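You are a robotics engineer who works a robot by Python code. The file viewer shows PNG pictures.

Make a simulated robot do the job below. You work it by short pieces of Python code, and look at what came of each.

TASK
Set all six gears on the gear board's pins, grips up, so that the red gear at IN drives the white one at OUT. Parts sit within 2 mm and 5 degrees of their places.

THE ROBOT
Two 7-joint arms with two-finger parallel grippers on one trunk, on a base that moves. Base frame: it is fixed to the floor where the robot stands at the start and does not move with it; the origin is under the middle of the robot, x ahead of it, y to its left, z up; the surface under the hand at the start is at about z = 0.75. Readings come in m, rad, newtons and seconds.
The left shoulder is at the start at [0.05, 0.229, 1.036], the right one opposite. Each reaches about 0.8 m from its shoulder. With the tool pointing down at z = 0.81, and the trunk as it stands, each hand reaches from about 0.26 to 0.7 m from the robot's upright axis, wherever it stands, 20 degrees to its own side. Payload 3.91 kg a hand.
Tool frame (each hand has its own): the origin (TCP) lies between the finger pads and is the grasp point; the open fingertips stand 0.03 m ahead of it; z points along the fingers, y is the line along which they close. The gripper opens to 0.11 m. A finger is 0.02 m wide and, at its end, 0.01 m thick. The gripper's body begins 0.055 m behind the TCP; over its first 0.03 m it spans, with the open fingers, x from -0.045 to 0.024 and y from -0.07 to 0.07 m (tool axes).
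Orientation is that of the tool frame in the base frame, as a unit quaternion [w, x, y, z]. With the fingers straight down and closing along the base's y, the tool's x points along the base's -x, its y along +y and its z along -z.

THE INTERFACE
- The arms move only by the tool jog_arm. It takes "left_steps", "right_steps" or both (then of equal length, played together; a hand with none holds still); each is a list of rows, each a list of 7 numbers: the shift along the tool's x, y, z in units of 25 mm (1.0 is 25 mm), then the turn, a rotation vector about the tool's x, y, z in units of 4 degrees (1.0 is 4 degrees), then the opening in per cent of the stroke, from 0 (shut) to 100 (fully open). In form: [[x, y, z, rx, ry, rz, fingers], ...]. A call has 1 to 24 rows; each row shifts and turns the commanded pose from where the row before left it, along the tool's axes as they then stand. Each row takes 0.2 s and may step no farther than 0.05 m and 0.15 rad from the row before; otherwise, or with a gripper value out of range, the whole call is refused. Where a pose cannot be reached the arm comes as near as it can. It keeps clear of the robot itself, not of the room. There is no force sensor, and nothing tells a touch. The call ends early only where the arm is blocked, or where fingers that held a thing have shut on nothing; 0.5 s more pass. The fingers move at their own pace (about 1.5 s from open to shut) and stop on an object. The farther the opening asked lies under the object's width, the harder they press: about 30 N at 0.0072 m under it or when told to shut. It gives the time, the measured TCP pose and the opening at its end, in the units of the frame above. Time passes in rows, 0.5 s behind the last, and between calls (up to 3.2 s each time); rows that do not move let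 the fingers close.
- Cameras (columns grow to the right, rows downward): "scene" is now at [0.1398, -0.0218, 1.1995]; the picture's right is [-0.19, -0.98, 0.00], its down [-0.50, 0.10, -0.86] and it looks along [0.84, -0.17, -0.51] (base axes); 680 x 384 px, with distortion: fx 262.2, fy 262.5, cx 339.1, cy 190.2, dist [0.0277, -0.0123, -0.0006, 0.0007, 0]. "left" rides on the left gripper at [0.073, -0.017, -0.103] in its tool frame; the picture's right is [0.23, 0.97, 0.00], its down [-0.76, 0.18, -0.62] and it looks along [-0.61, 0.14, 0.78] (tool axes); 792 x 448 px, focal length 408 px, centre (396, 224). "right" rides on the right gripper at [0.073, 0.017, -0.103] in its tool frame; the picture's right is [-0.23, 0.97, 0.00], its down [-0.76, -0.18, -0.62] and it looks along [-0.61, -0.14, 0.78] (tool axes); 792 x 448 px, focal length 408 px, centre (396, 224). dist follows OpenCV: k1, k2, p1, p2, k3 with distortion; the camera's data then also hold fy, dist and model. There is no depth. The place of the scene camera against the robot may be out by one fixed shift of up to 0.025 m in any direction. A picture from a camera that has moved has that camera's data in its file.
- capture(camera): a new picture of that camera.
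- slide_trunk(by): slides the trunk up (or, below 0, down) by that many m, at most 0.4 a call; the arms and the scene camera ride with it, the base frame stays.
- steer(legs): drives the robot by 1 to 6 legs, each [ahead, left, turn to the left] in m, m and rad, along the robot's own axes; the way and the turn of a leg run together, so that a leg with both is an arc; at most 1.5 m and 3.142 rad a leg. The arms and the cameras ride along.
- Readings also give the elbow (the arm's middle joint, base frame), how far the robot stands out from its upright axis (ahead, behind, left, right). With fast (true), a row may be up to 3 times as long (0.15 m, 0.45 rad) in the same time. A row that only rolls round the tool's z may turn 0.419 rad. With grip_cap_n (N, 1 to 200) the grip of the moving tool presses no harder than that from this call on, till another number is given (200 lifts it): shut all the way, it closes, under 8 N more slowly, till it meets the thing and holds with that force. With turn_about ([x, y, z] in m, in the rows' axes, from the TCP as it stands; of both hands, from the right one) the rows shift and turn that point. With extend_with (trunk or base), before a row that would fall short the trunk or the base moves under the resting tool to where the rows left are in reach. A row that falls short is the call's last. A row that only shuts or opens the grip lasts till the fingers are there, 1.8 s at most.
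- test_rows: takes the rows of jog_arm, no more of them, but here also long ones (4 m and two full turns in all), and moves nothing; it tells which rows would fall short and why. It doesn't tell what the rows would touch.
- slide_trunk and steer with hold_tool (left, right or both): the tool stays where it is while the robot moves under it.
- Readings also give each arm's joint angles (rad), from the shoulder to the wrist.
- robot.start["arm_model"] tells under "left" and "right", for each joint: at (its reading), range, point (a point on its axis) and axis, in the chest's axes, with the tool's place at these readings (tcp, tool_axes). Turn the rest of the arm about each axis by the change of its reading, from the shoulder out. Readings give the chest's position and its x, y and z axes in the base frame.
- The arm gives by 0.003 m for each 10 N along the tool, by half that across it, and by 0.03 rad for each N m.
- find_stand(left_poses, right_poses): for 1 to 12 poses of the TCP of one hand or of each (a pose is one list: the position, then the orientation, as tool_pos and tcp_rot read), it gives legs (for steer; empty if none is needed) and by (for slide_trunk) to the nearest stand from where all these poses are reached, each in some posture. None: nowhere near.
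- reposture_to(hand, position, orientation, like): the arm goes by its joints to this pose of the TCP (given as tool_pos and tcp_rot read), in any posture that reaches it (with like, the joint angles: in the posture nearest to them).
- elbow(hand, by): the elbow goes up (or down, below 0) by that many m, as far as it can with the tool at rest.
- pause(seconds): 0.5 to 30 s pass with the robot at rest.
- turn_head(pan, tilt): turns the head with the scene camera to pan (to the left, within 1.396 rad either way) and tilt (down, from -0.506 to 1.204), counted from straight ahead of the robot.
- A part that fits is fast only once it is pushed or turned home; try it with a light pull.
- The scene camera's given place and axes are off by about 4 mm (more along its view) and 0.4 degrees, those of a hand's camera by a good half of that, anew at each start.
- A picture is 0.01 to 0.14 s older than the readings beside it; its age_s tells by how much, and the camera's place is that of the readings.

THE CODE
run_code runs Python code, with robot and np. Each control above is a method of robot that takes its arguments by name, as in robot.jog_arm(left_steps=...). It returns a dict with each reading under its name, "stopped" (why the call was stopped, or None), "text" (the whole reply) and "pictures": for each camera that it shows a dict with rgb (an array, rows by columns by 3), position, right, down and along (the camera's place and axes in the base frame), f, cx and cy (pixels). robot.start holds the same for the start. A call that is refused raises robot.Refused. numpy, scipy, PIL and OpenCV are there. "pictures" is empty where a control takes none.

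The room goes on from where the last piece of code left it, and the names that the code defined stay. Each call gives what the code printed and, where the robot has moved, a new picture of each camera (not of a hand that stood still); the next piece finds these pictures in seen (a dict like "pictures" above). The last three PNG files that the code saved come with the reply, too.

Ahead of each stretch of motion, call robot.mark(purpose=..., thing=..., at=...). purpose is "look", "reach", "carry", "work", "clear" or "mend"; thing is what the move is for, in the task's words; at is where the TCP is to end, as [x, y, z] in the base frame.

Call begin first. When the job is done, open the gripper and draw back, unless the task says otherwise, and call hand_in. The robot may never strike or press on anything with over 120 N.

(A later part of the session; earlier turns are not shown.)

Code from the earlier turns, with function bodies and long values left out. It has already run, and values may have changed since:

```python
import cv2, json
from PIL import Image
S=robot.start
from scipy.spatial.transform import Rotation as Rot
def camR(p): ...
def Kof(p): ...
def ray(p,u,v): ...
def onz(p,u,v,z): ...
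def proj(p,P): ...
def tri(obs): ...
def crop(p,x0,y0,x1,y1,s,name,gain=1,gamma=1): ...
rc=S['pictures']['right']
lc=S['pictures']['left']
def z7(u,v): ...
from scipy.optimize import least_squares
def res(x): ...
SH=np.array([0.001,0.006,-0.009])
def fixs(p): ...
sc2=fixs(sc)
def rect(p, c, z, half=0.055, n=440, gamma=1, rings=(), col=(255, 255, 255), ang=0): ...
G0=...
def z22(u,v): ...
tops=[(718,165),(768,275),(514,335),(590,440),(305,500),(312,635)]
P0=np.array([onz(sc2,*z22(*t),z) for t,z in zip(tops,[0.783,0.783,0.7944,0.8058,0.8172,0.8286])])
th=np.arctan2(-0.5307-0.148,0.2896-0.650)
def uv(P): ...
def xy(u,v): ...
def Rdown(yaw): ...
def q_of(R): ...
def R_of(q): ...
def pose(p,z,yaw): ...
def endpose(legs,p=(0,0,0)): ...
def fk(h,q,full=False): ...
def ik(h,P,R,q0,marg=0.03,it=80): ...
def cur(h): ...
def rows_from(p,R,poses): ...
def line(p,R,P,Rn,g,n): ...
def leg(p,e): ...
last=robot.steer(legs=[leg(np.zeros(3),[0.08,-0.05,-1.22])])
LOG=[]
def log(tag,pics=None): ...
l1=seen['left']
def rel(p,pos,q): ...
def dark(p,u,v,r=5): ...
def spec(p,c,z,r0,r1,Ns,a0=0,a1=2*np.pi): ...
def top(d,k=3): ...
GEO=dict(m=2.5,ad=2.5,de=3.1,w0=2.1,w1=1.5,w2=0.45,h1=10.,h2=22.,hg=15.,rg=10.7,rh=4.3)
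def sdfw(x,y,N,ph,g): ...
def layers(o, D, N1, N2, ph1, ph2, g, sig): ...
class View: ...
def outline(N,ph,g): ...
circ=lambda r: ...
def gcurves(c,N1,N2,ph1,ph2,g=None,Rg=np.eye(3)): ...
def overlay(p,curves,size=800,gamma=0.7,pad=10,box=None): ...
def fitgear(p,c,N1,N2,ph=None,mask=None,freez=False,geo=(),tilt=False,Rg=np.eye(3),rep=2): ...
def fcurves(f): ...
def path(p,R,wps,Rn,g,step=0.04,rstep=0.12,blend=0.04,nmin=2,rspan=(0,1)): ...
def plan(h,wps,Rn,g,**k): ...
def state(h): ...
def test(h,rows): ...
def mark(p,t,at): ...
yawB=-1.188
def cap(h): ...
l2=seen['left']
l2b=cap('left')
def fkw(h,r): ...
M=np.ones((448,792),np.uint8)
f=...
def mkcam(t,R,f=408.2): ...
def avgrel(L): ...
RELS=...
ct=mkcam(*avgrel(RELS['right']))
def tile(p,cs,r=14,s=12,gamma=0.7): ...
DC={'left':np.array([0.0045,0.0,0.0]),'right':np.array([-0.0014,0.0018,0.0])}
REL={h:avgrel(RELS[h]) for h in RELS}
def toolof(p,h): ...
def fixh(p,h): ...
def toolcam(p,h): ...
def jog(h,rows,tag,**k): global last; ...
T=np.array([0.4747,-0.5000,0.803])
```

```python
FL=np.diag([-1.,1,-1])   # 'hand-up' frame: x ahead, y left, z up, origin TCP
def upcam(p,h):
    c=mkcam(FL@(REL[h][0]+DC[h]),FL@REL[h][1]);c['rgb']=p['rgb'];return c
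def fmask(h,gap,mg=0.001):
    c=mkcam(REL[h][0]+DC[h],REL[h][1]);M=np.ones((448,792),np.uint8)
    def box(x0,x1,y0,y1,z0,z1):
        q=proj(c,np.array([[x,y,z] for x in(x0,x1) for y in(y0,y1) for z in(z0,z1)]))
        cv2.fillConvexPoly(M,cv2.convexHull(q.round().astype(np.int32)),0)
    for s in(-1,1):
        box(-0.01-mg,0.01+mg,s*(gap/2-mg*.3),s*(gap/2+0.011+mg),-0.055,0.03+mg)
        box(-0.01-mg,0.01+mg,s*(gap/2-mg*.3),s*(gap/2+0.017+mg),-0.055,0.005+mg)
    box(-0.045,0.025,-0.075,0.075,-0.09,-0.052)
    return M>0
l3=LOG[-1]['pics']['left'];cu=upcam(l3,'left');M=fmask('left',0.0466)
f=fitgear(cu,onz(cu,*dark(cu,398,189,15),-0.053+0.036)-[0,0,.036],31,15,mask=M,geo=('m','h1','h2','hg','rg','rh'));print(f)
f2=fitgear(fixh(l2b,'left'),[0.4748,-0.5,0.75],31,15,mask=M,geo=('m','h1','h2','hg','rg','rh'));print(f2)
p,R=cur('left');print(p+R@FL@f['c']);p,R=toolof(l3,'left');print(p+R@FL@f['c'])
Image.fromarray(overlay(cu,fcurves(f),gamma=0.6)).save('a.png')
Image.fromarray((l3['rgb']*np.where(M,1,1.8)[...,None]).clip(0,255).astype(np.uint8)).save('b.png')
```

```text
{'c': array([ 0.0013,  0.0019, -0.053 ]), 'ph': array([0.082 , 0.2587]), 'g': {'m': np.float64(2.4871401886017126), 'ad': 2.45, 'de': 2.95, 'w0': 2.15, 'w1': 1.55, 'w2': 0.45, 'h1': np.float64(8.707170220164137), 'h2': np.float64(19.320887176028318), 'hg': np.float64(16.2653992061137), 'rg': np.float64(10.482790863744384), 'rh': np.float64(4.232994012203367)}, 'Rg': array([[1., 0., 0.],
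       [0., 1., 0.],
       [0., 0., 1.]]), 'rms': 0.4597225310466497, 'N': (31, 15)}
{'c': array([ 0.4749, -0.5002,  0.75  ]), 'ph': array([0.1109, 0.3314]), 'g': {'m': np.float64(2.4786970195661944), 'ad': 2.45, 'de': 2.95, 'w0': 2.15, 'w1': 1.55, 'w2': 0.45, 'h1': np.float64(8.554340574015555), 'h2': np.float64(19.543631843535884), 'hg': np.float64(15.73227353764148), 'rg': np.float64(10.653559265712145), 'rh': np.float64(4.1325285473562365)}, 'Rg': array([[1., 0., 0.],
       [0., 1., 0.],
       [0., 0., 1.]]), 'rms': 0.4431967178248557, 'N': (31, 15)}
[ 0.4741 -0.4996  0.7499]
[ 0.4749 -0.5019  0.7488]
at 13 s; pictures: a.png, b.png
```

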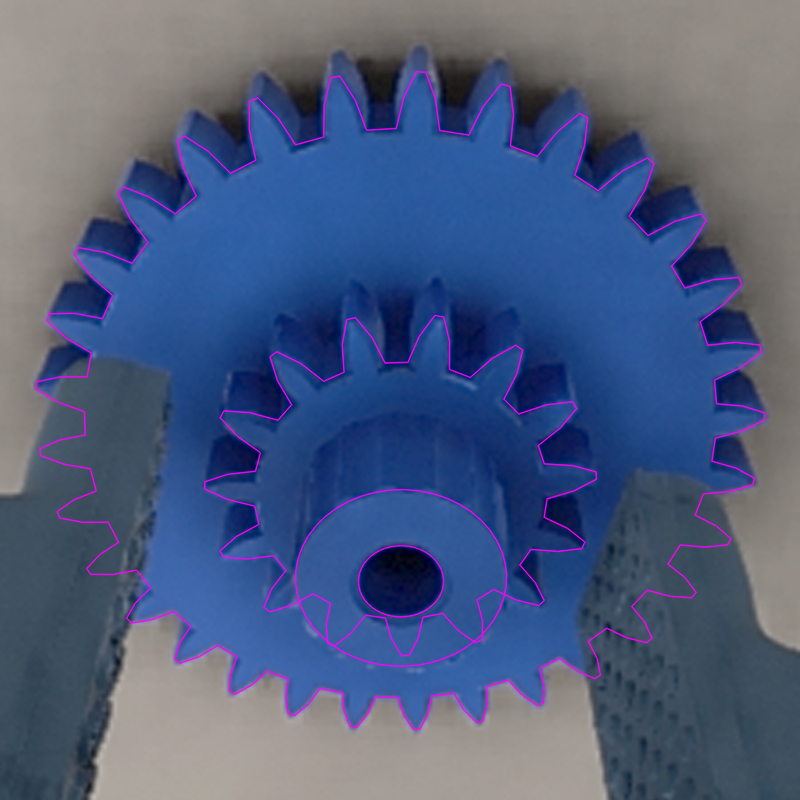

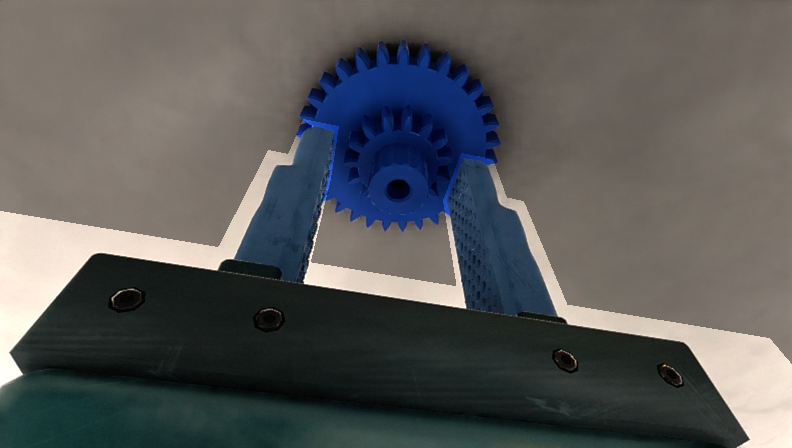

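```python
GEO.update(h1=8.7,h2=19.5,hg=16.,rg=10.6,rh=4.2)
def rob(x,y,z):
    Rc=np.array(last['chest axes']).T;c=np.array(last['chest position']);p=c+Rc@[x,y,0];p[2]=z;return p
def head(): a=last['chest axes'][0];return np.arctan2(a[1],a[0])
mark('reach','blue gear',[0.4743,-0.5,0.8015])
e=jog('left',[[-1.0/25,1.7/25,1.5/25,0,0,0,34],[0,0,0,0,0,0,0]],'blue_grip')
if 0.016<last['left_finger_gap']<0.024:
    p,R=cur('left');T=rob(0.37,0.31,0.975)
    mark('carry','blue gear',T)
    e=jog('left',plan('left',[p+[0,0,0.08],T],Rdown(yawB),0,blend=0.05),'blue_up')
```

```text
left stopped None p [ 0.4755 -0.5014  0.8024] z [-0.0033  0.0022 -1.    ] yaw -1.1865 gap 0.0201 q [1.504, 0.543, -1.604, 1.232, -1.597, 1.487, -2.45] chest [0.0804, -0.0474, 1.0362]
   by camera [ 0.4745 -0.5016  0.8009] by joints [ 0.4746 -0.5004  0.8018]
left stopped stopped in row 5 (left hand): the held thing left the tool; the commanded pose is now the measured one p [ 0.4828 -0.4419  0.9073] z [-0.0039 -0.0022 -1.    ] yaw -1.1882 gap 0.0001 q [1.667, 0.74, -1.524, 1.522, -1.501, 1.681, -2.353] chest [0.0803, -0.0476, 1.0362]
   by camera [ 0.4827 -0.4422  0.9055] by joints [ 0.482  -0.4414  0.9061]
at 15 s; pictures: scene, left
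```

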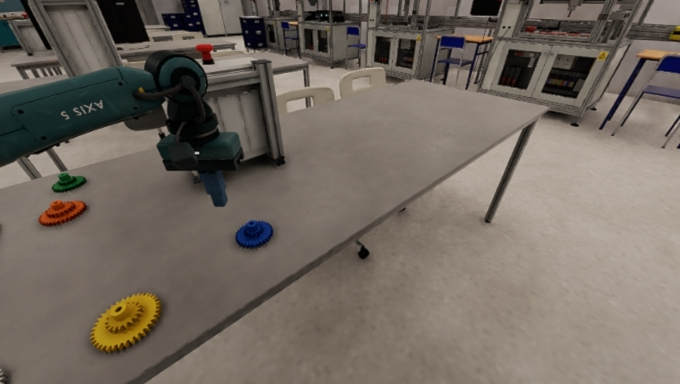

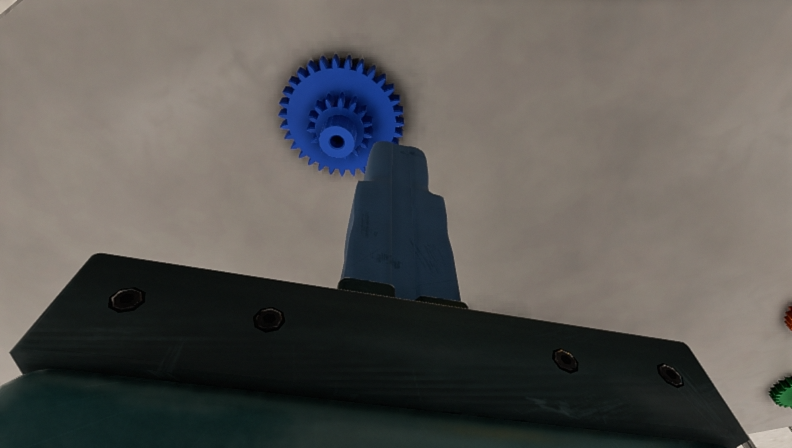

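```python
l4=LOG[-2]['pics']['left'];cu=upcam(l4,'left');M=fmask('left',0.0201)
crop(l4,270,20,530,290,4,'b.png',gamma=0.55)
f=fitgear(cu,[0,0,-0.053],31,15,mask=M,freez=True,tilt=True,rep=3);print(f['c'],f['ph'],f['Rg'][:,2],f['rms'])
Image.fromarray(overlay(cu,fcurves(f),gamma=0.6)).save('a.png')
l5=fixh(LOG[-1]['pics']['left'],'left')
f5=fitgear(l5,onz(l5,*dark(l5,337,142,10),0.785)-[0,0,.0355],31,15,mask=fmask('left',0.0),freez=True);print(f5['c'],f5['ph'],f5['rms'])
print([(e['tag'],e['r']['time']) for e in LOG])
crop(LOG[-2]['pics']['scene'],215,165,295,255,10,'c.png',gamma=0.6)
print(np.array(LOG[-1]['rows']))
```

```text
[-0.0004  0.0002 -0.0527] [0.0875 0.2698] [0.0034 0.0007 1.    ] 0.4650180842495192
[ 0.4743 -0.4933  0.7478] [ 0.1838 -0.0153] 0.40664894984372474
[('stand1', 9.0), ('blue_pre', 11.2), ('blue_at', 12.7), ('blue_grip', 13.6), ('blue_up', 15.1)]
[[ 0.001  -0.0007 -0.2929 -0.0007 -0.0011  0.0005  0.    ]
 [ 0.0028 -0.0019 -0.8786 -0.0022 -0.0033  0.0014  0.    ]
 [ 0.1983  0.108  -1.4303 -0.0037 -0.0055  0.0024  0.    ]
 [ 0.8871  0.5034 -1.0457 -0.0037 -0.0055  0.0024  0.    ]
 [ 1.1766  0.6703 -0.5984 -0.0037 -0.0055  0.0024  0.    ]
 [ 1.1942  0.6805 -0.5541 -0.0037 -0.0055  0.0024  0.    ]
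 [ 1.1941  0.6804 -0.5544 -0.0037 -0.0055  0.0024  0.    ]
 [ 1.194   0.6803 -0.5547 -0.0037 -0.0055  0.0024  0.    ]
 [ 1.1797  0.6722 -0.5484 -0.0037 -0.0055  0.0024  0.    ]
 [ 0.7078  0.4033 -0.3292 -0.0022 -0.0033  0.0014  0.    ]
 [ 0.2359  0.1344 -0.1098 -0.0007 -0.0011  0.0005  0.    ]]
at 15 s; pictures: b.png, a.png, c.png
```

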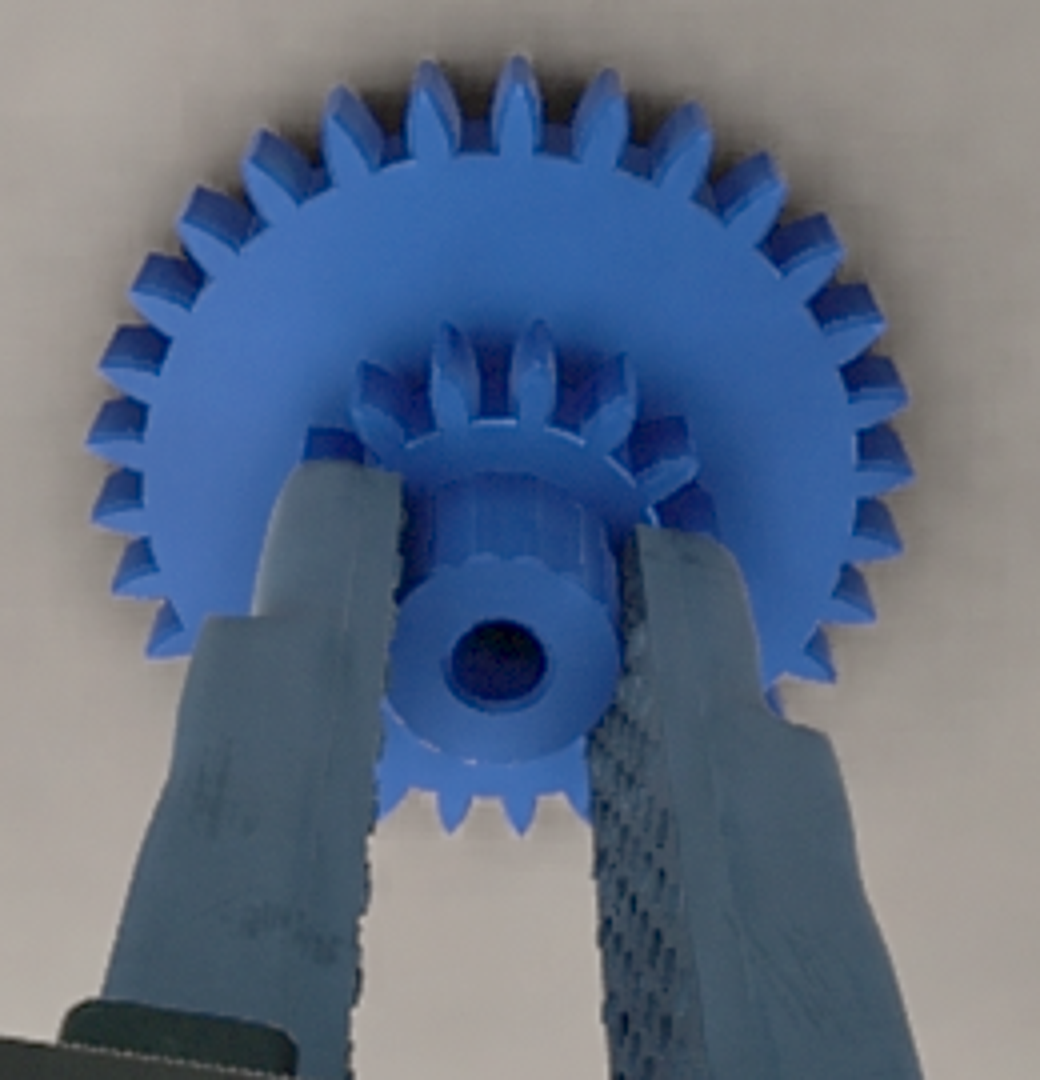

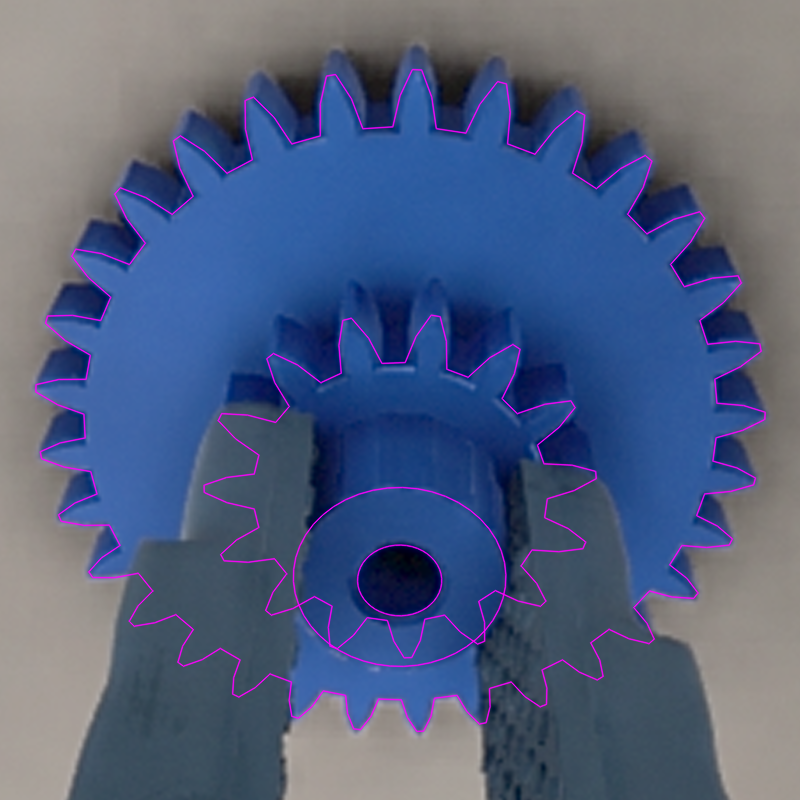

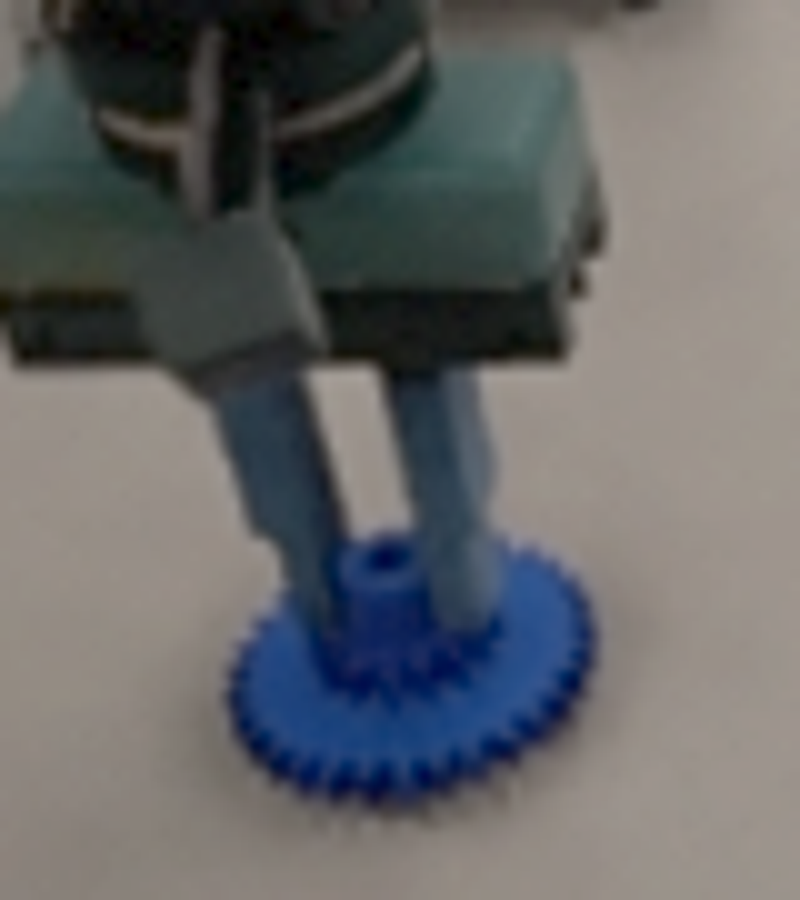

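```python
ct=toolcam(l4,'left');print(onz(ct,369.6,137.9,0.03),onz(ct,429.1,151.6,0.03))
def best(h,e=None):
    # fuse the three noisy readings of the tool pose
    e=e or LOG[-1];r=e['r'];L=[(np.array(r[h+'_tool_pos']),R_of(r[h+'_tcp_rot'])),fkw(h,r)]
    if h in e['pics']: L.append(toolof(e['pics'][h],h))
    return np.mean([a for a,b in L],0),Rot.from_matrix([b for a,b in L]).mean().as_matrix()
def wcam(h,e=None):
    e=e or LOG[-1];p,R=best(h,e);c=mkcam(p+R@(REL[h][0]+DC[h]),R@REL[h][1]);c['rgb']=e['pics'][h]['rgb'];return c
CMD={'left':best('left')}
def advance(h,rows):
    p,R=CMD[h]
    for w in rows: p=p+R@np.array(w[:3])*0.025;R=R@Rot.from_rotvec(np.array(w[3:6])*np.radians(4)).as_matrix()
    CMD[h]=(p,R)
def plan(h,wps,Rn,g,**k):
    p,R=CMD[h];return rows_from(p,R,path(p,R,wps,R if Rn is None else Rn,g,**k))
def report(h):
    p,R=best(h);pc,Rc=CMD[h]
    print(h,'t',last['time'],'stopped',last['stopped'],'p',p,'tilt',R[:2,2],'yaw',round(np.arctan2(-R[1,0],-R[0,0]),4),'gap',last[h+'_finger_gap'],'\n   err mm',(p-pc)*1000,'mrad',Rot.from_matrix(R@Rc.T).as_rotvec()*1000,'q',last[h+'_joint angles'],'chest',last['chest position'])
def jog(h,rows,tag,**k):
    global last
    last=robot.jog_arm(**{h+'_steps':rows},**k);e=log(tag,{h:cap(h),'scene':cap('scene')});e['rows']=rows;e['h']=h
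    advance(h,rows);report(h);e['cmd']=CMD[h]
    if last['stopped']: CMD[h]=best(h)
    return e
c=wcam('left');f5=fitgear(c,f5['c'],31,15,mask=fmask('left',0.0),freez=True);print(f5['c'])
T=np.r_[f5['c'][:2],0.8005]
rows=plan('left',[T+[0,0,0.06],T],Rdown(yawB),42,step=0.022,blend=0.03)
print(len(rows))
mark('mend','blue gear',T)
e=jog('left',rows,'blue_at2')
def inhand(h,N,c0,e=None,tilt=True,ph=None,show='a.png'):
    e=e or LOG[-1];cu=upcam(e['pics'][h],h)
    f=fitgear(cu,c0,*N,ph=ph,mask=fmask(h,e['r'][h+'_finger_gap']),freez=True,tilt=tilt,rep=3)
    print('   gear in hand frame',f['c']*1000,'ph',f['ph'],'axis',f['Rg'][:2,2],'rms',round(f['rms'],3))
    if show: Image.fromarray(overlay(cu,fcurves(f),gamma=0.6,size=600)).save(show)
    return f
f=inhand('left',(31,15),[0,0,-0.052])
```

```text
[ 0.0097 -0.0112  0.03  ] [0.0093 0.0112 0.03  ]
[ 0.4739 -0.4926  0.7486]
8
left t 17.1 stopped None p [ 0.4751 -0.4917  0.8003] tilt [-0.0048 -0.0015] yaw -1.1873 gap 0.046 
   err mm [ 1.196   0.8543 -0.2354] mrad [-1.4678  4.8154  0.6564] q [1.491, 0.579, -1.587, 1.29, -1.614, 1.492, -2.429] chest [0.0804, -0.0474, 1.0362]
   gear in hand frame [  0.3479  -1.669  -52.1374] ph [-0.0477 -0.0829] axis [ 0.0093 -0.0038] rms 0.493
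at 17 s; pictures: scene, left, a.png
```

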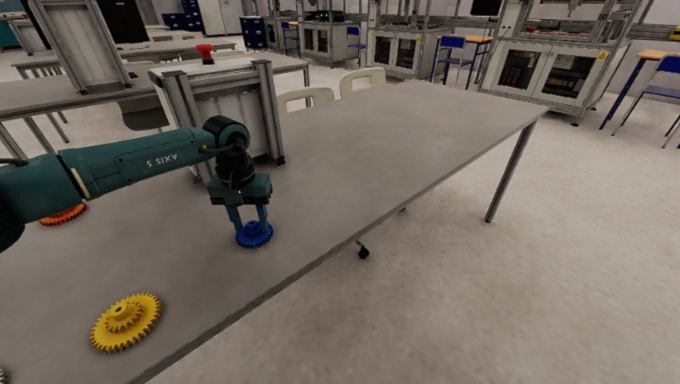

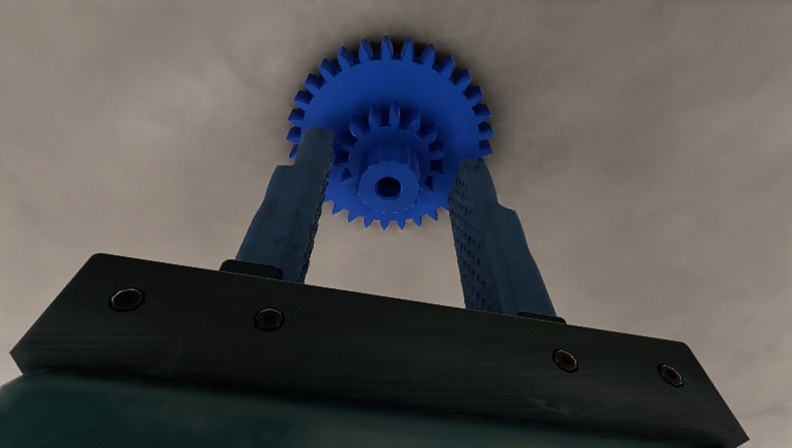

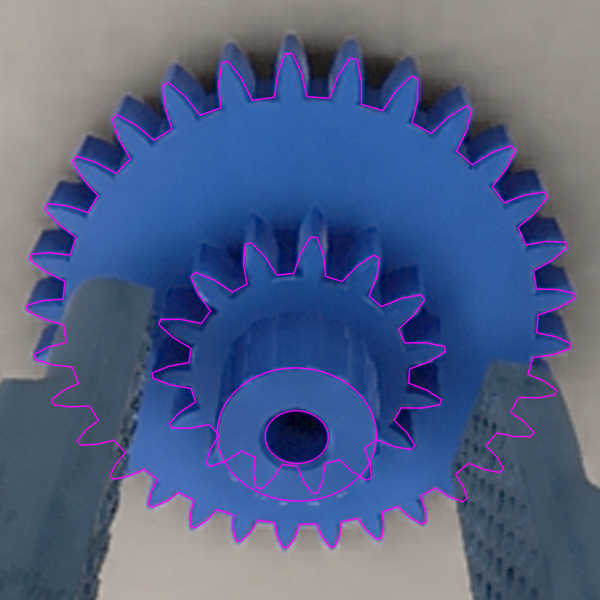

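```python
mark('mend','blue gear',T+[0,0,0.009])
e=jog('left',[[0,-1.2/25,1.5/25,0,0,0,34],[0,0,0,0,0,0,0],[0,0,0,0,0,0,0]],'blue_grip2')
f=inhand('left',(31,15),[0,0,-0.051],show=None)
e=jog('left',[[0,0,-0.15,0,0,0,0],[0,0,-0.25,0,0,0,0]],'blue_lift2')
f=inhand('left',(31,15),[0,0,-0.051])
```

```text
left t 18.4 stopped None p [ 0.4734 -0.4931  0.802 ] tilt [ 0.0018 -0.002 ] yaw -1.1859 gap 0.0196 
   err mm [ 0.577  -0.1051  2.9644] mrad [-2.0005 -1.8196  2.0561] q [1.492, 0.572, -1.588, 1.288, -1.618, 1.494, -2.421] chest [0.0804, -0.0481, 1.0375]
   gear in hand frame [  0.4532   0.0144 -52.1658] ph [0.1476 0.3253] axis [0.008  0.0047] rms 0.478
left t 19.4 stopped None p [ 0.473  -0.4926  0.8083] tilt [ 0.0012 -0.0006] yaw -1.1868 gap 0.0196 
   err mm [ 0.2174  0.4855 -0.6723] mrad [-0.5815 -1.2425  1.1855] q [1.503, 0.572, -1.583, 1.293, -1.613, 1.508, -2.419] chest [0.0806, -0.0483, 1.0375]
   gear in hand frame [  0.5274   0.0193 -52.2267] ph [0.1477 0.3252] axis [0.0053 0.0053] rms 0.455
at 19 s; pictures: scene, left, a.png
```

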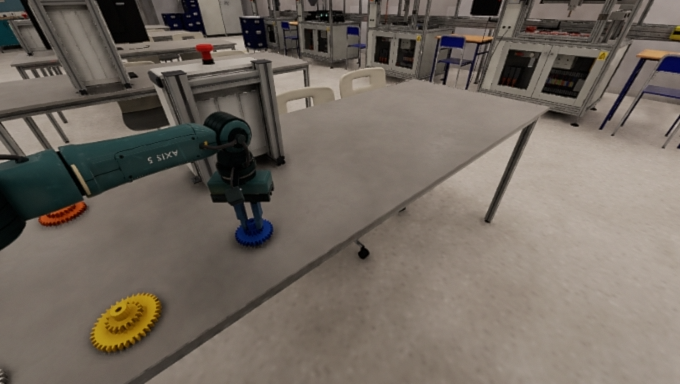

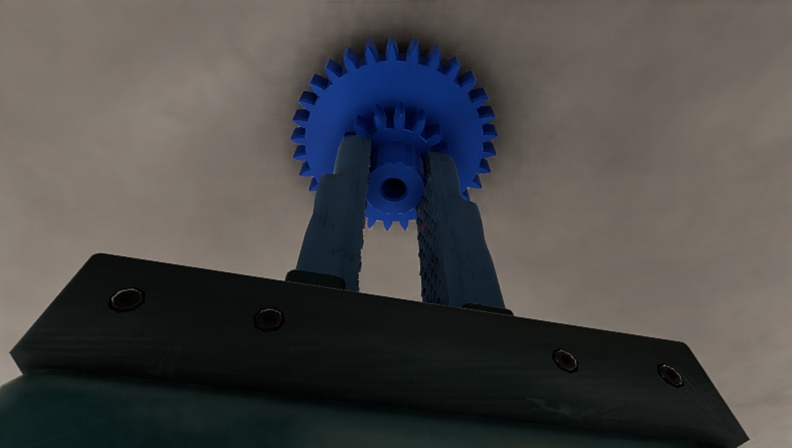

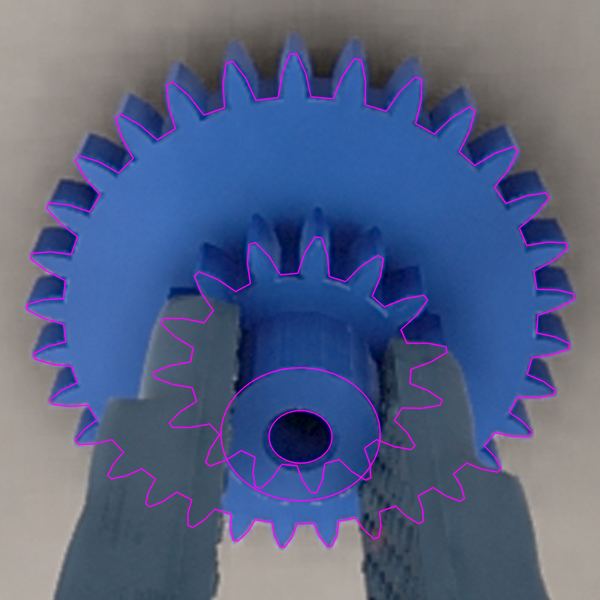

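```python
p,R=CMD['left'];T=rob(0.37,0.31,0.96)
mark('carry','blue gear',T)
rows=plan('left',[p+[0,0,0.03],T],Rdown(yawB),0,blend=0.03,step=0.024);print(len(rows))
e=jog('left',rows,'blue_up2')
f=inhand('left',(31,15),[0,0,-0.052])
```

```text
16
left t 23.6 stopped None p [ 0.5065 -0.2767  0.9612] tilt [ 0.001  -0.0009] yaw -1.1864 gap 0.0196 
   err mm [-0.0656 -1.2942  1.1916] mrad [-0.9115 -1.0135  1.5961] q [1.789, 1.232, -1.422, 2.053, -1.335, 1.848, -2.281] chest [0.0804, -0.0489, 1.0362]
   gear in hand frame [  0.7511   0.09   -52.7225] ph [0.1462 0.322 ] axis [0.0049 0.0042] rms 0.737
at 24 s; pictures: scene, left, a.png
```

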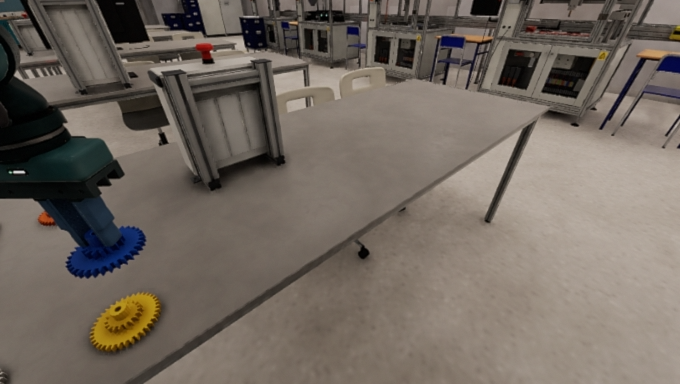

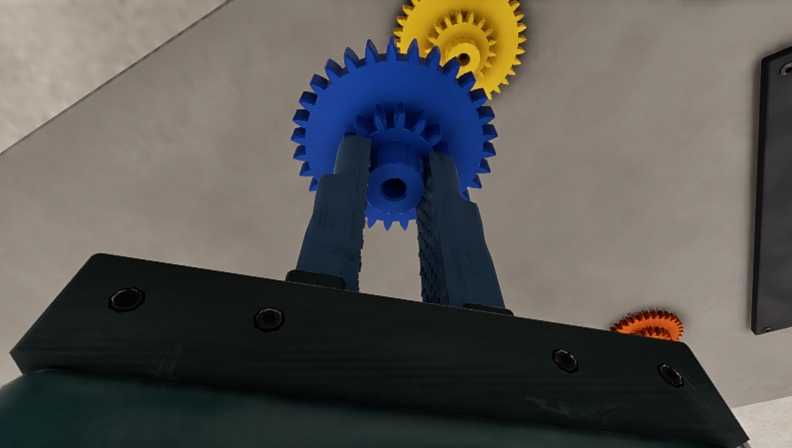

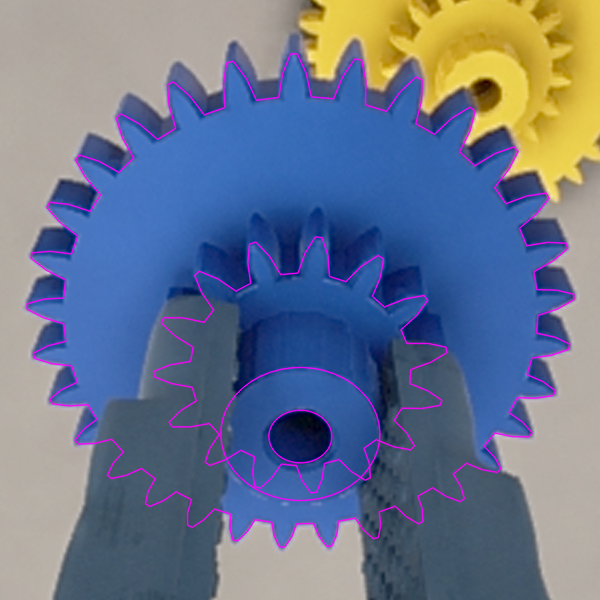

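```python
def feat(p): 
    a=p['rgb'].astype(np.float32)+3;return np.log(a.max(2))
def shift(pa,pb,box):
    x0,y0,x1,y1=box;W=np.array([[1,0,x0],[0,1,y0]],np.float32)
    cc,W=cv2.findTransformECC(feat(pa)[y0:y1,x0:x1],feat(pb),W,cv2.MOTION_TRANSLATION,(3,100,1e-6),None,3)
    return W[:,2]-[x0,y0],round(cc,3)
for e in LOG[-3:]: print(e['tag'],dark(e['pics']['left'],394,188,15),shift(LOG[-3]['pics']['left'],e['pics']['left'],(375,168,414,208)),shift(LOG[-3]['pics']['left'],e['pics']['left'],(370,95,430,140)))
H0=np.r_[last['chest position'][:2],head()];print(uv(H0),np.degrees(H0[2]-th))
for kw in [dict(right_poses=[pose(G0['green'],0.805,th+0.6),pose(P0[1],0.82,th+0.4)]),
           dict(right_poses=[pose(G0['green'],0.805,th+0.6),pose(P0[1],0.82,th+0.4),pose(G0['yellow'],0.805,th)]),
           dict(right_poses=[pose(G0['green'],0.805,th+0.6),pose(P0[1],0.82,th+0.4),pose(G0['yellow'],0.805,th),pose(P0[2],0.83,th+0.4)],left_poses=[pose(P0[3],0.84,th)]),
           dict(right_poses=[pose(P0[1],0.82,th),pose(G0['yellow'],0.805,th),pose(P0[2],0.83,th)],left_poses=[pose(P0[3],0.84,th),pose(G0['orange'],0.805,th)])]:
    r=robot.find_stand(**kw)
    if r['legs']: e=endpose(r['legs'],H0);print(r['legs'],r['by'],uv(e),np.degrees(e[2]-th))
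    else: print(r['legs'])
```

```text
blue_grip2 (np.float64(393.5500618831519), np.float64(187.92846942337596)) (array([0.0082, 0.0029]), 1.0) (array([ 0.0058, -0.0038]), 1.0)
blue_lift2 (np.float64(393.51376835530465), np.float64(187.96741839584396)) (array([0.0244, 0.0135]), 0.998) (array([ 0.0507, -0.1724]), 0.996)
blue_up2 (np.float64(393.88233835855203), np.float64(187.59468984146605)) (array([ 0.4781, -0.0817]), 0.987) (array([0.1797, 0.5466]), 0.969)
[-0.4107  0.441 ] 49.950199964236724
[[0.225, 1.05, 0.0]] 0.0 [ 0.4371 -0.2179] 49.950199964236724
[[0.225, 1.05, 0.0]] 0.0 [ 0.4371 -0.2179] 49.950199964236724
None
[[0.15, 0.975, 0.0], [0.0, 0.0, -0.524]] 0.0 [ 0.3315 -0.2088] 19.927211499381585
at 24 s; pictures: scene
```

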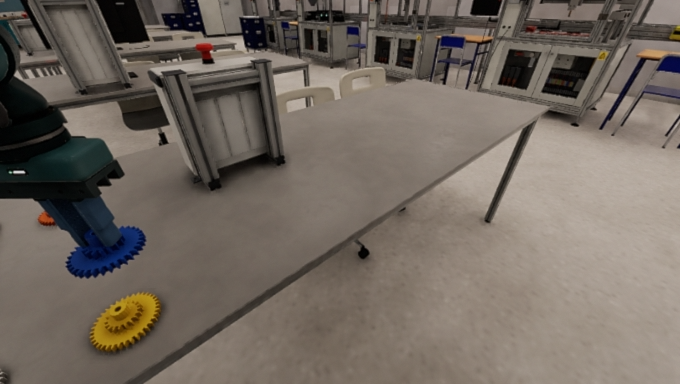

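```python
def stand(u,v,phi): return np.r_[xy(u,v),th+np.radians(phi)]
W=[H0,stand(-0.47,-0.15,50),stand(-0.12,-0.50,42),stand(0.40,-0.43,25)]
legs=[leg(a,b) for a,b in zip(W[:-1],W[1:])];print(legs)
def at_stand(s,x,y,z): return np.array([s[0]+np.cos(s[2])*x-np.sin(s[2])*y,s[1]+np.sin(s[2])*x+np.cos(s[2])*y,z])
mark('carry','blue gear',at_stand(W[-1],0.37,0.31,0.96))
last=robot.steer(legs=legs);print(last['text'])
e=log('aisle',{k:cap(k) for k in('scene','left','right')})
H0=np.r_[last['chest position'][:2],head()];print(uv(H0),np.degrees(H0[2]-th))
```

```text
[[-0.42549994346249065, 0.41447881661440944, 0.0008691745916800109], [0.00864552161728051, 0.49530160173190074, -0.13962634015954611], [0.3466493865033603, 0.39643761249801746, -0.2967059728390362]]
time: 35.6
left_tool_pos: [1.4829, -0.0215, 0.9592]
left_tcp_rot: [0.0, 0.721, 0.693, 0.0]
left_finger_gap: 0.0196
left_joint angles: [1.789, 1.234, -1.422, 2.056, -1.335, 1.848, -2.281]
left_elbow: [1.6958, 0.1723, 1.0647]
right_tool_pos: [0.7018, 0.0664, 1.0128]
right_tcp_rot: [0.0, 0.721, 0.693, -0.001]
right_finger_gap: 0.1098
right_joint angles: [0.396, 2.019, -0.19, 1.859, 2.035, -1.669, 0.18]
right_elbow: [0.6759, 0.3629, 1.1647]
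trunk travel left (down, up): [-0.255, 0.248]
robot x, y, heading: [1.1887, 0.3594, -1.612]
stands out: [0.418, 0.295, 0.58, 0.574]
chest position: [1.1885, 0.3611, 1.0356]
chest axes: [[-0.0409, -0.9992, -0.0002], [0.9992, -0.0409, -0.0007], [0.0007, -0.0002, 1.0]]
head pan, tilt: [-0.002, 0.62]
[ 0.3757 -0.4408] 25.62501526570774
at 36 s; pictures: scene, right, left
```

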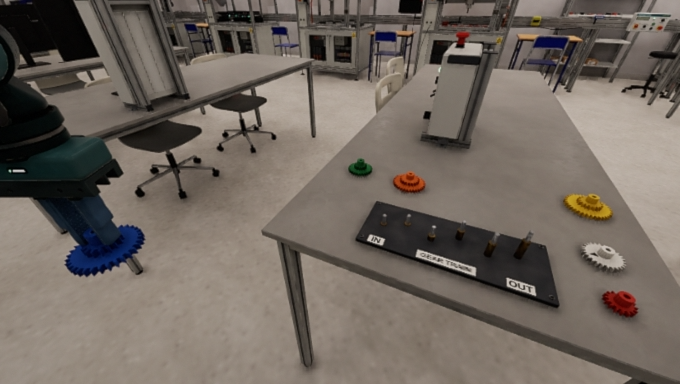

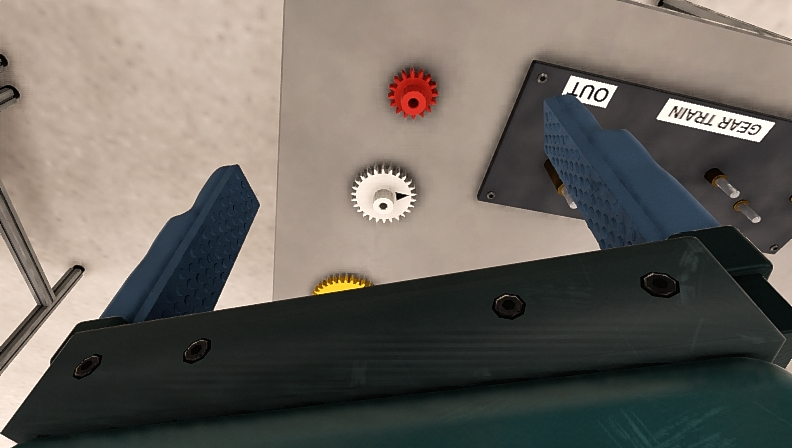

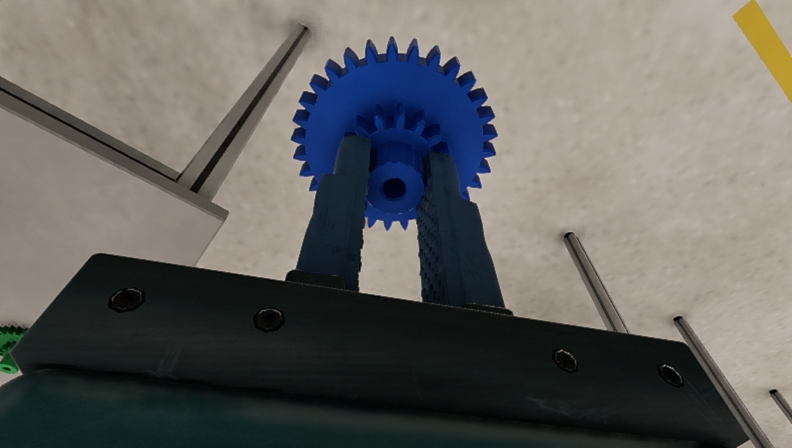

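```python
EA=LOG[-1]
s3=dict(EA['pics']['scene']);s3['rgb']=np.mean([cap('scene')['rgb'] for i in range(6)],0).round().astype(np.uint8)
r3=wcam('right')
fr={}
for n,px,Ns in [('red',(413,103),range(14,19)),('white',(383,206),range(24,29))]:
    for N in Ns:
        f=fitgear(r3,onz(r3,*dark(r3,*px,6),0.775)-[0,0,.025],N,0,geo=('m','h1','hg'));print(n,N,f['c'],f['ph'],round(f['g']['m'],3),round(f['g']['h1'],1),round(f['g']['hg'],1),round(f['rms'],3));fr[n,N]=f
crop(s3,360,200,545,275,8,'a.png',gamma=0.6)
crop(r3,690,155,780,235,10,'b.png',gamma=0.7)
crop(s3,340,150,435,200,14,'c.png',gamma=0.7)
```

```text
red 14 [0.6999 0.0001 0.75  ] [-0.0024  0.    ] 2.509 12.2 12.1 0.597
red 15 [ 0.6999 -0.0003  0.75  ] [0.3033 0.    ] 2.47 7.4 15.9 0.548
red 16 [0.7    0.0001 0.75  ] [0.1735 0.    ] 2.452 8.3 16.0 0.373
red 17 [ 0.6997 -0.0014  0.75  ] [0.2448 0.    ] 2.327 8.4 12.2 0.515
red 18 [0.7001 0.0012 0.75  ] [0.1417 0.    ] 2.053 8.3 18.8 0.643
white 24 [ 0.6428 -0.0998  0.75  ] [-0.0092  0.    ] 2.555 2.2 20.1 1.219
white 25 [ 0.6436 -0.0969  0.75  ] [0.0383 0.    ] 2.523 8.2 18.3 1.117
white 26 [ 0.6434 -0.0978  0.75  ] [0.0838 0.    ] 2.502 9.1 16.1 0.951
white 27 [ 0.6431 -0.0988  0.75  ] [0.1295 0.    ] 2.464 9.7 14.0 1.082
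white 28 [ 0.6428 -0.0999  0.75  ] [0.1719 0.    ] 2.466 9.8 12.4 1.15
at 36 s; pictures: a.png, b.png, c.png
```

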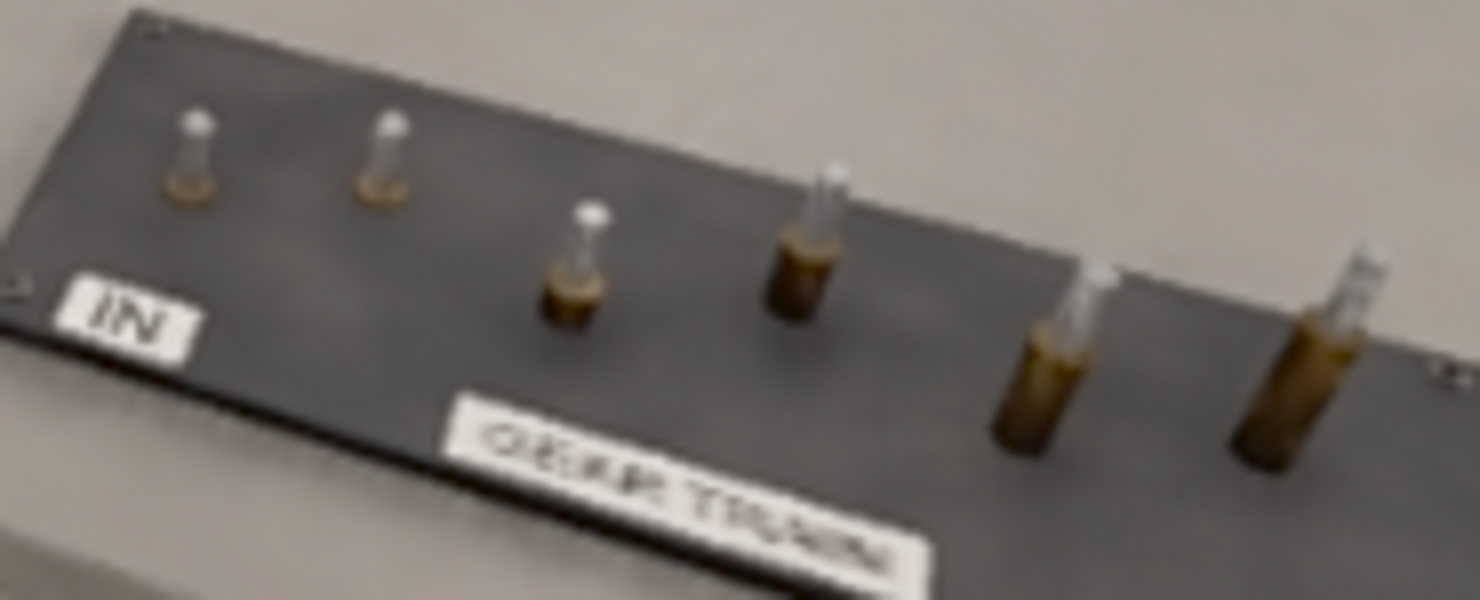

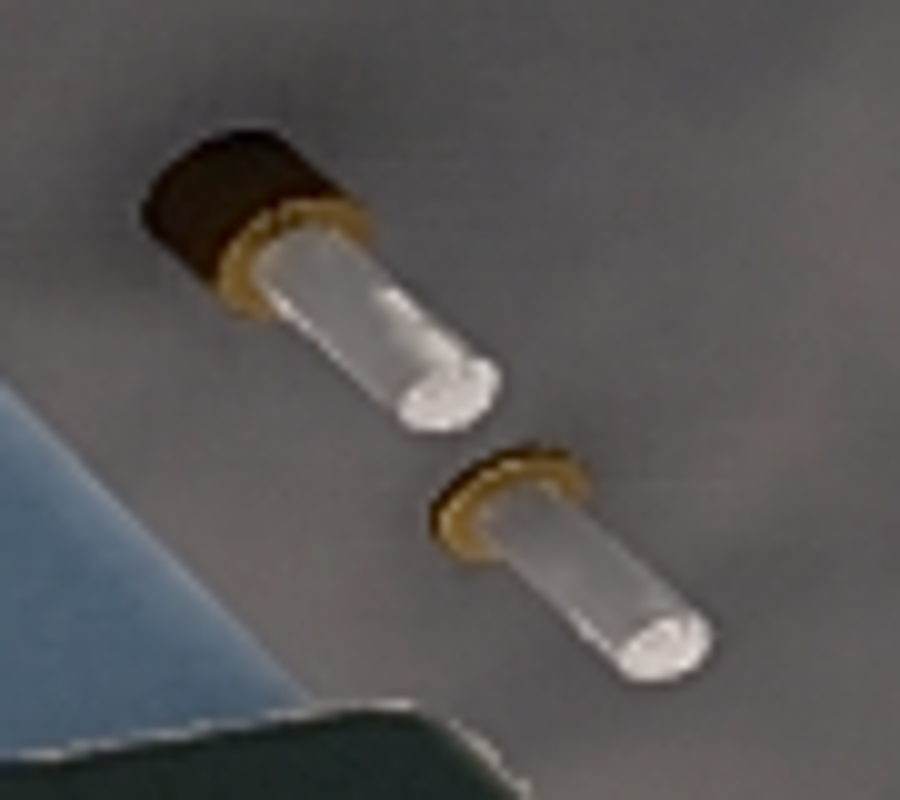

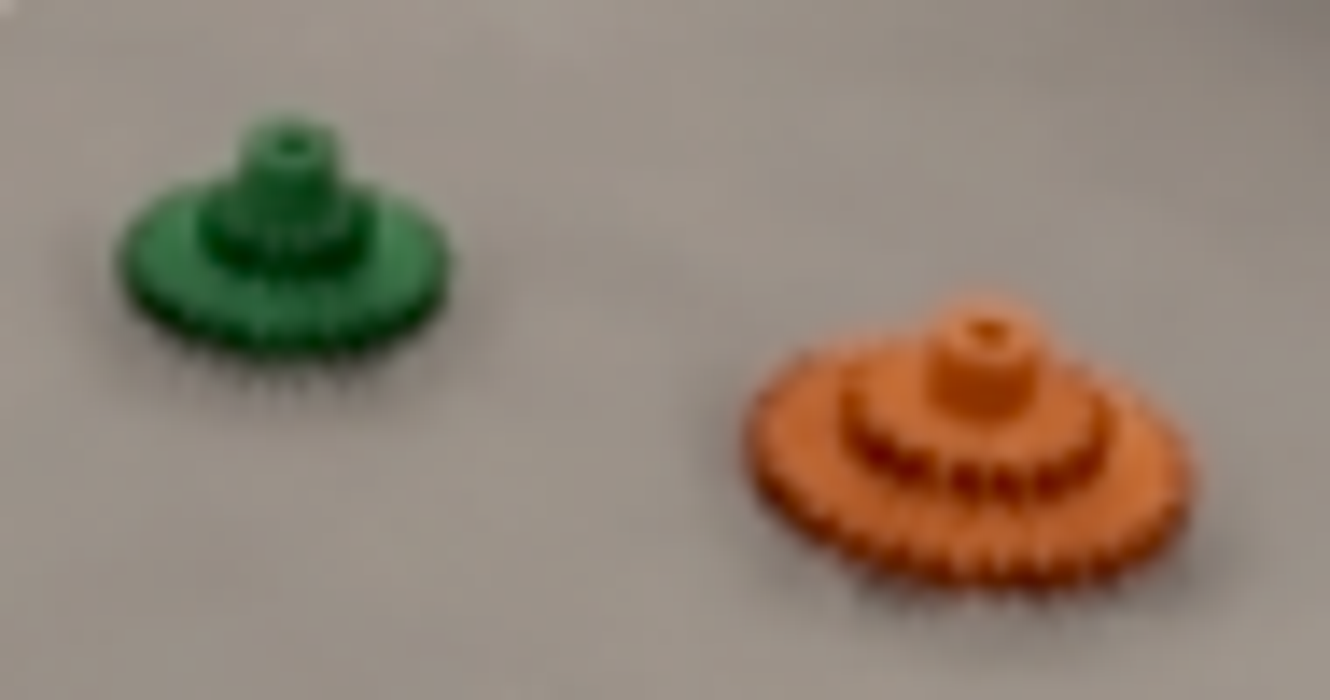

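```python
zz=lambda x0,y0,s:(lambda u,v:(x0+(u+.5)/s-.5,y0+(v+.5)/s-.5))
z8=zz(360,200,8);z10=zz(690,155,10);z14=zz(340,150,14)
t3=[z8(*a) for a in [(198,123),(393,124),(592,214),(835,176),(1101,272),(1370,258)]]
# refine this scene pose against the right camera's points
known=[(fr['red',16]['c']+[0,0,.0247],dark(s3,627,297,4)),(fr['white',26]['c']+[0,0,.0247],dark(s3,609,249,3)),(onz(fixh(l1,'left'),*dark(l1,601,72,8),0.7855),dark(s3,595,196,3)),
       (onz(r3,*z10(664,647),0.783),t3[1]),(onz(r3,*z10(449,396),0.794),t3[2])]
print(known)
def mv(p,x):
    q=dict(p);R=Rot.from_rotvec(x[3:6]).as_matrix()@camR(p);q.update(position=p['position']+x[:3],right=R[:,0],down=R[:,1],along=R[:,2]);return q
SH3=Rot.from_euler('z',head()).apply(SH)
o=least_squares(lambda x:np.r_[np.ravel([proj(mv(s3,x),P)[0]-q for P,q in known])/0.5,(x[:3]-SH3)/0.005,x[3:]/0.007],np.r_[SH3,0,0,0]);print(o.x,o.fun)
s3c=mv(s3,o.x)
for i in range(6): print(tri([(s3c,*t3[i]),(sc2,*z22(*tops[i]))]))
for dz in (0.010,0.011,0.012):
    P1=np.array([onz(s3c,*t3[i],0.783+dz*max(0,i-1)) for i in range(6)]);d=np.linalg.norm(np.diff(P1[:,:2],axis=0),axis=1)*1000;print(dz,d,d/1.25)
for n,px,Ns in [('green',z14(293,146),[(a,b) for a in(27,28,29,30) for b in(14,15,16)]),('orange',z14(988,331),[(a,b) for a in(33,34,35) for b in(20,21,22)])]:
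    for N in Ns:
        f=fitgear(s3c,onz(s3c,*px,0.7855)-[0,0,.0355],*N);print(n,N,f['c'],f['ph'],round(f['rms'],3));fr[n,N]=f
```

```text
[(array([0.7   , 0.0001, 0.7747]), (np.float64(626.5063835602916), np.float64(296.20540903758763))), (array([ 0.6434, -0.0978,  0.7747]), (np.float64(607.8223495702007), np.float64(249.29823304680042))), (array([ 0.5448, -0.2527,  0.7855]), (np.float64(594.5447194907066), np.float64(194.47529557210257))), (array([ 1.011 , -0.2112,  0.783 ]), (408.6875, 215.0625)), (array([ 0.9739, -0.1606,  0.794 ]), (433.5625, 226.3125))]
[ 0.0084  0.0049 -0.0063  0.0144 -0.006  -0.0122] [ 0.0799 -0.7481  1.     -0.1779 -0.2029  1.678  -0.5761 -0.4041 -0.5444  0.1212  0.4865  1.2336  0.5333  2.0629 -0.8502 -1.7361]
(array([ 1.0668, -0.2105,  0.787 ]), [array([-0.05  , -0.2167]), array([-0.0823,  0.0991])])
(array([ 1.0129, -0.207 ,  0.7887]), [array([-0.2039, -0.8158]), array([-0.3307,  0.3828])])
(array([ 0.976 , -0.1574,  0.7993]), [array([-0.1952, -0.6476]), array([-0.2676,  0.2789])])
(array([ 0.9149, -0.1581,  0.8092]), [array([-0.2728, -0.8191]), array([-0.3626,  0.3716])])
(array([ 0.8772, -0.1095,  0.8222]), [array([-0.3925, -0.9314]), array([-0.4229,  0.3806])])
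(array([ 0.8211, -0.1027,  0.8302]), [array([-0.4046, -0.8334]), array([-0.4073,  0.3509])])
0.01 [55.0872 61.7301 61.8559 61.9406 56.3447] [44.0697 49.3841 49.4847 49.5525 45.0757]
0.011 [55.0872 62.1844 60.9446 61.7565 54.9279] [44.0697 49.7476 48.7557 49.4052 43.9423]
0.012 [55.0872 62.6564 60.0519 61.6012 53.5371] [44.0697 50.1252 48.0416 49.281  42.8297]
green (27, 14) [ 1.091  -0.4611  0.75  ] [0.117  0.1075] 0.348
green (27, 15) [ 1.091  -0.4614  0.75  ] [0.0935 0.1601] 0.358
green (27, 16) [ 1.0909 -0.4617  0.75  ] [0.1005 0.1005] 0.359
green (28, 14) [ 1.0913 -0.4602  0.75  ] [0.1744 0.1601] 0.339
green (28, 15) [ 1.0915 -0.4601  0.75  ] [0.176  0.2353] 0.348
green (28, 16) [ 1.0912 -0.4606  0.75  ] [0.1635 0.1185] 0.355
green (29, 14) [ 1.0912 -0.4602  0.75  ] [0.1958 0.1577] 0.347
green (29, 15) [ 1.0911 -0.4607  0.75  ] [0.2129 0.1659] 0.355
green (29, 16) [ 1.0912 -0.4602  0.75  ] [0.1825 0.3254] 0.355
green (30, 14) [ 1.0911 -0.4611  0.75  ] [0.0209 0.1106] 0.36
green (30, 15) [ 1.0909 -0.4613  0.75  ] [0.0167 0.1319] 0.365
green (30, 16) [ 1.091  -0.4612  0.75  ] [0.0189 0.1173] 0.362
orange (33, 20) [ 0.9608 -0.3793  0.75  ] [0.138 0.074] 0.393
orange (33, 21) [ 0.961  -0.3788  0.75  ] [0.1339 0.1504] 0.394
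orange (33, 22) [ 0.9614 -0.3781  0.75  ] [0.1511 0.1939] 0.382
orange (34, 20) [ 0.9611 -0.3788  0.75  ] [-0.0178  0.0838] 0.395
orange (34, 21) [ 0.9616 -0.3778  0.75  ] [-0.0253  0.1609] 0.389
orange (34, 22) [ 0.9615 -0.3779  0.75  ] [-0.0275  0.1946] 0.384
orange (35, 20) [ 0.9611 -0.3791  0.75  ] [0.0101 0.0835] 0.402
orange (35, 21) [ 0.9617 -0.3777  0.75  ] [0.0182 0.1646] 0.394
orange (35, 22) [ 0.9616 -0.3778  0.75  ] [0.0139 0.1949] 0.388
at 36 s; pictures: none, as the robot has not moved
```

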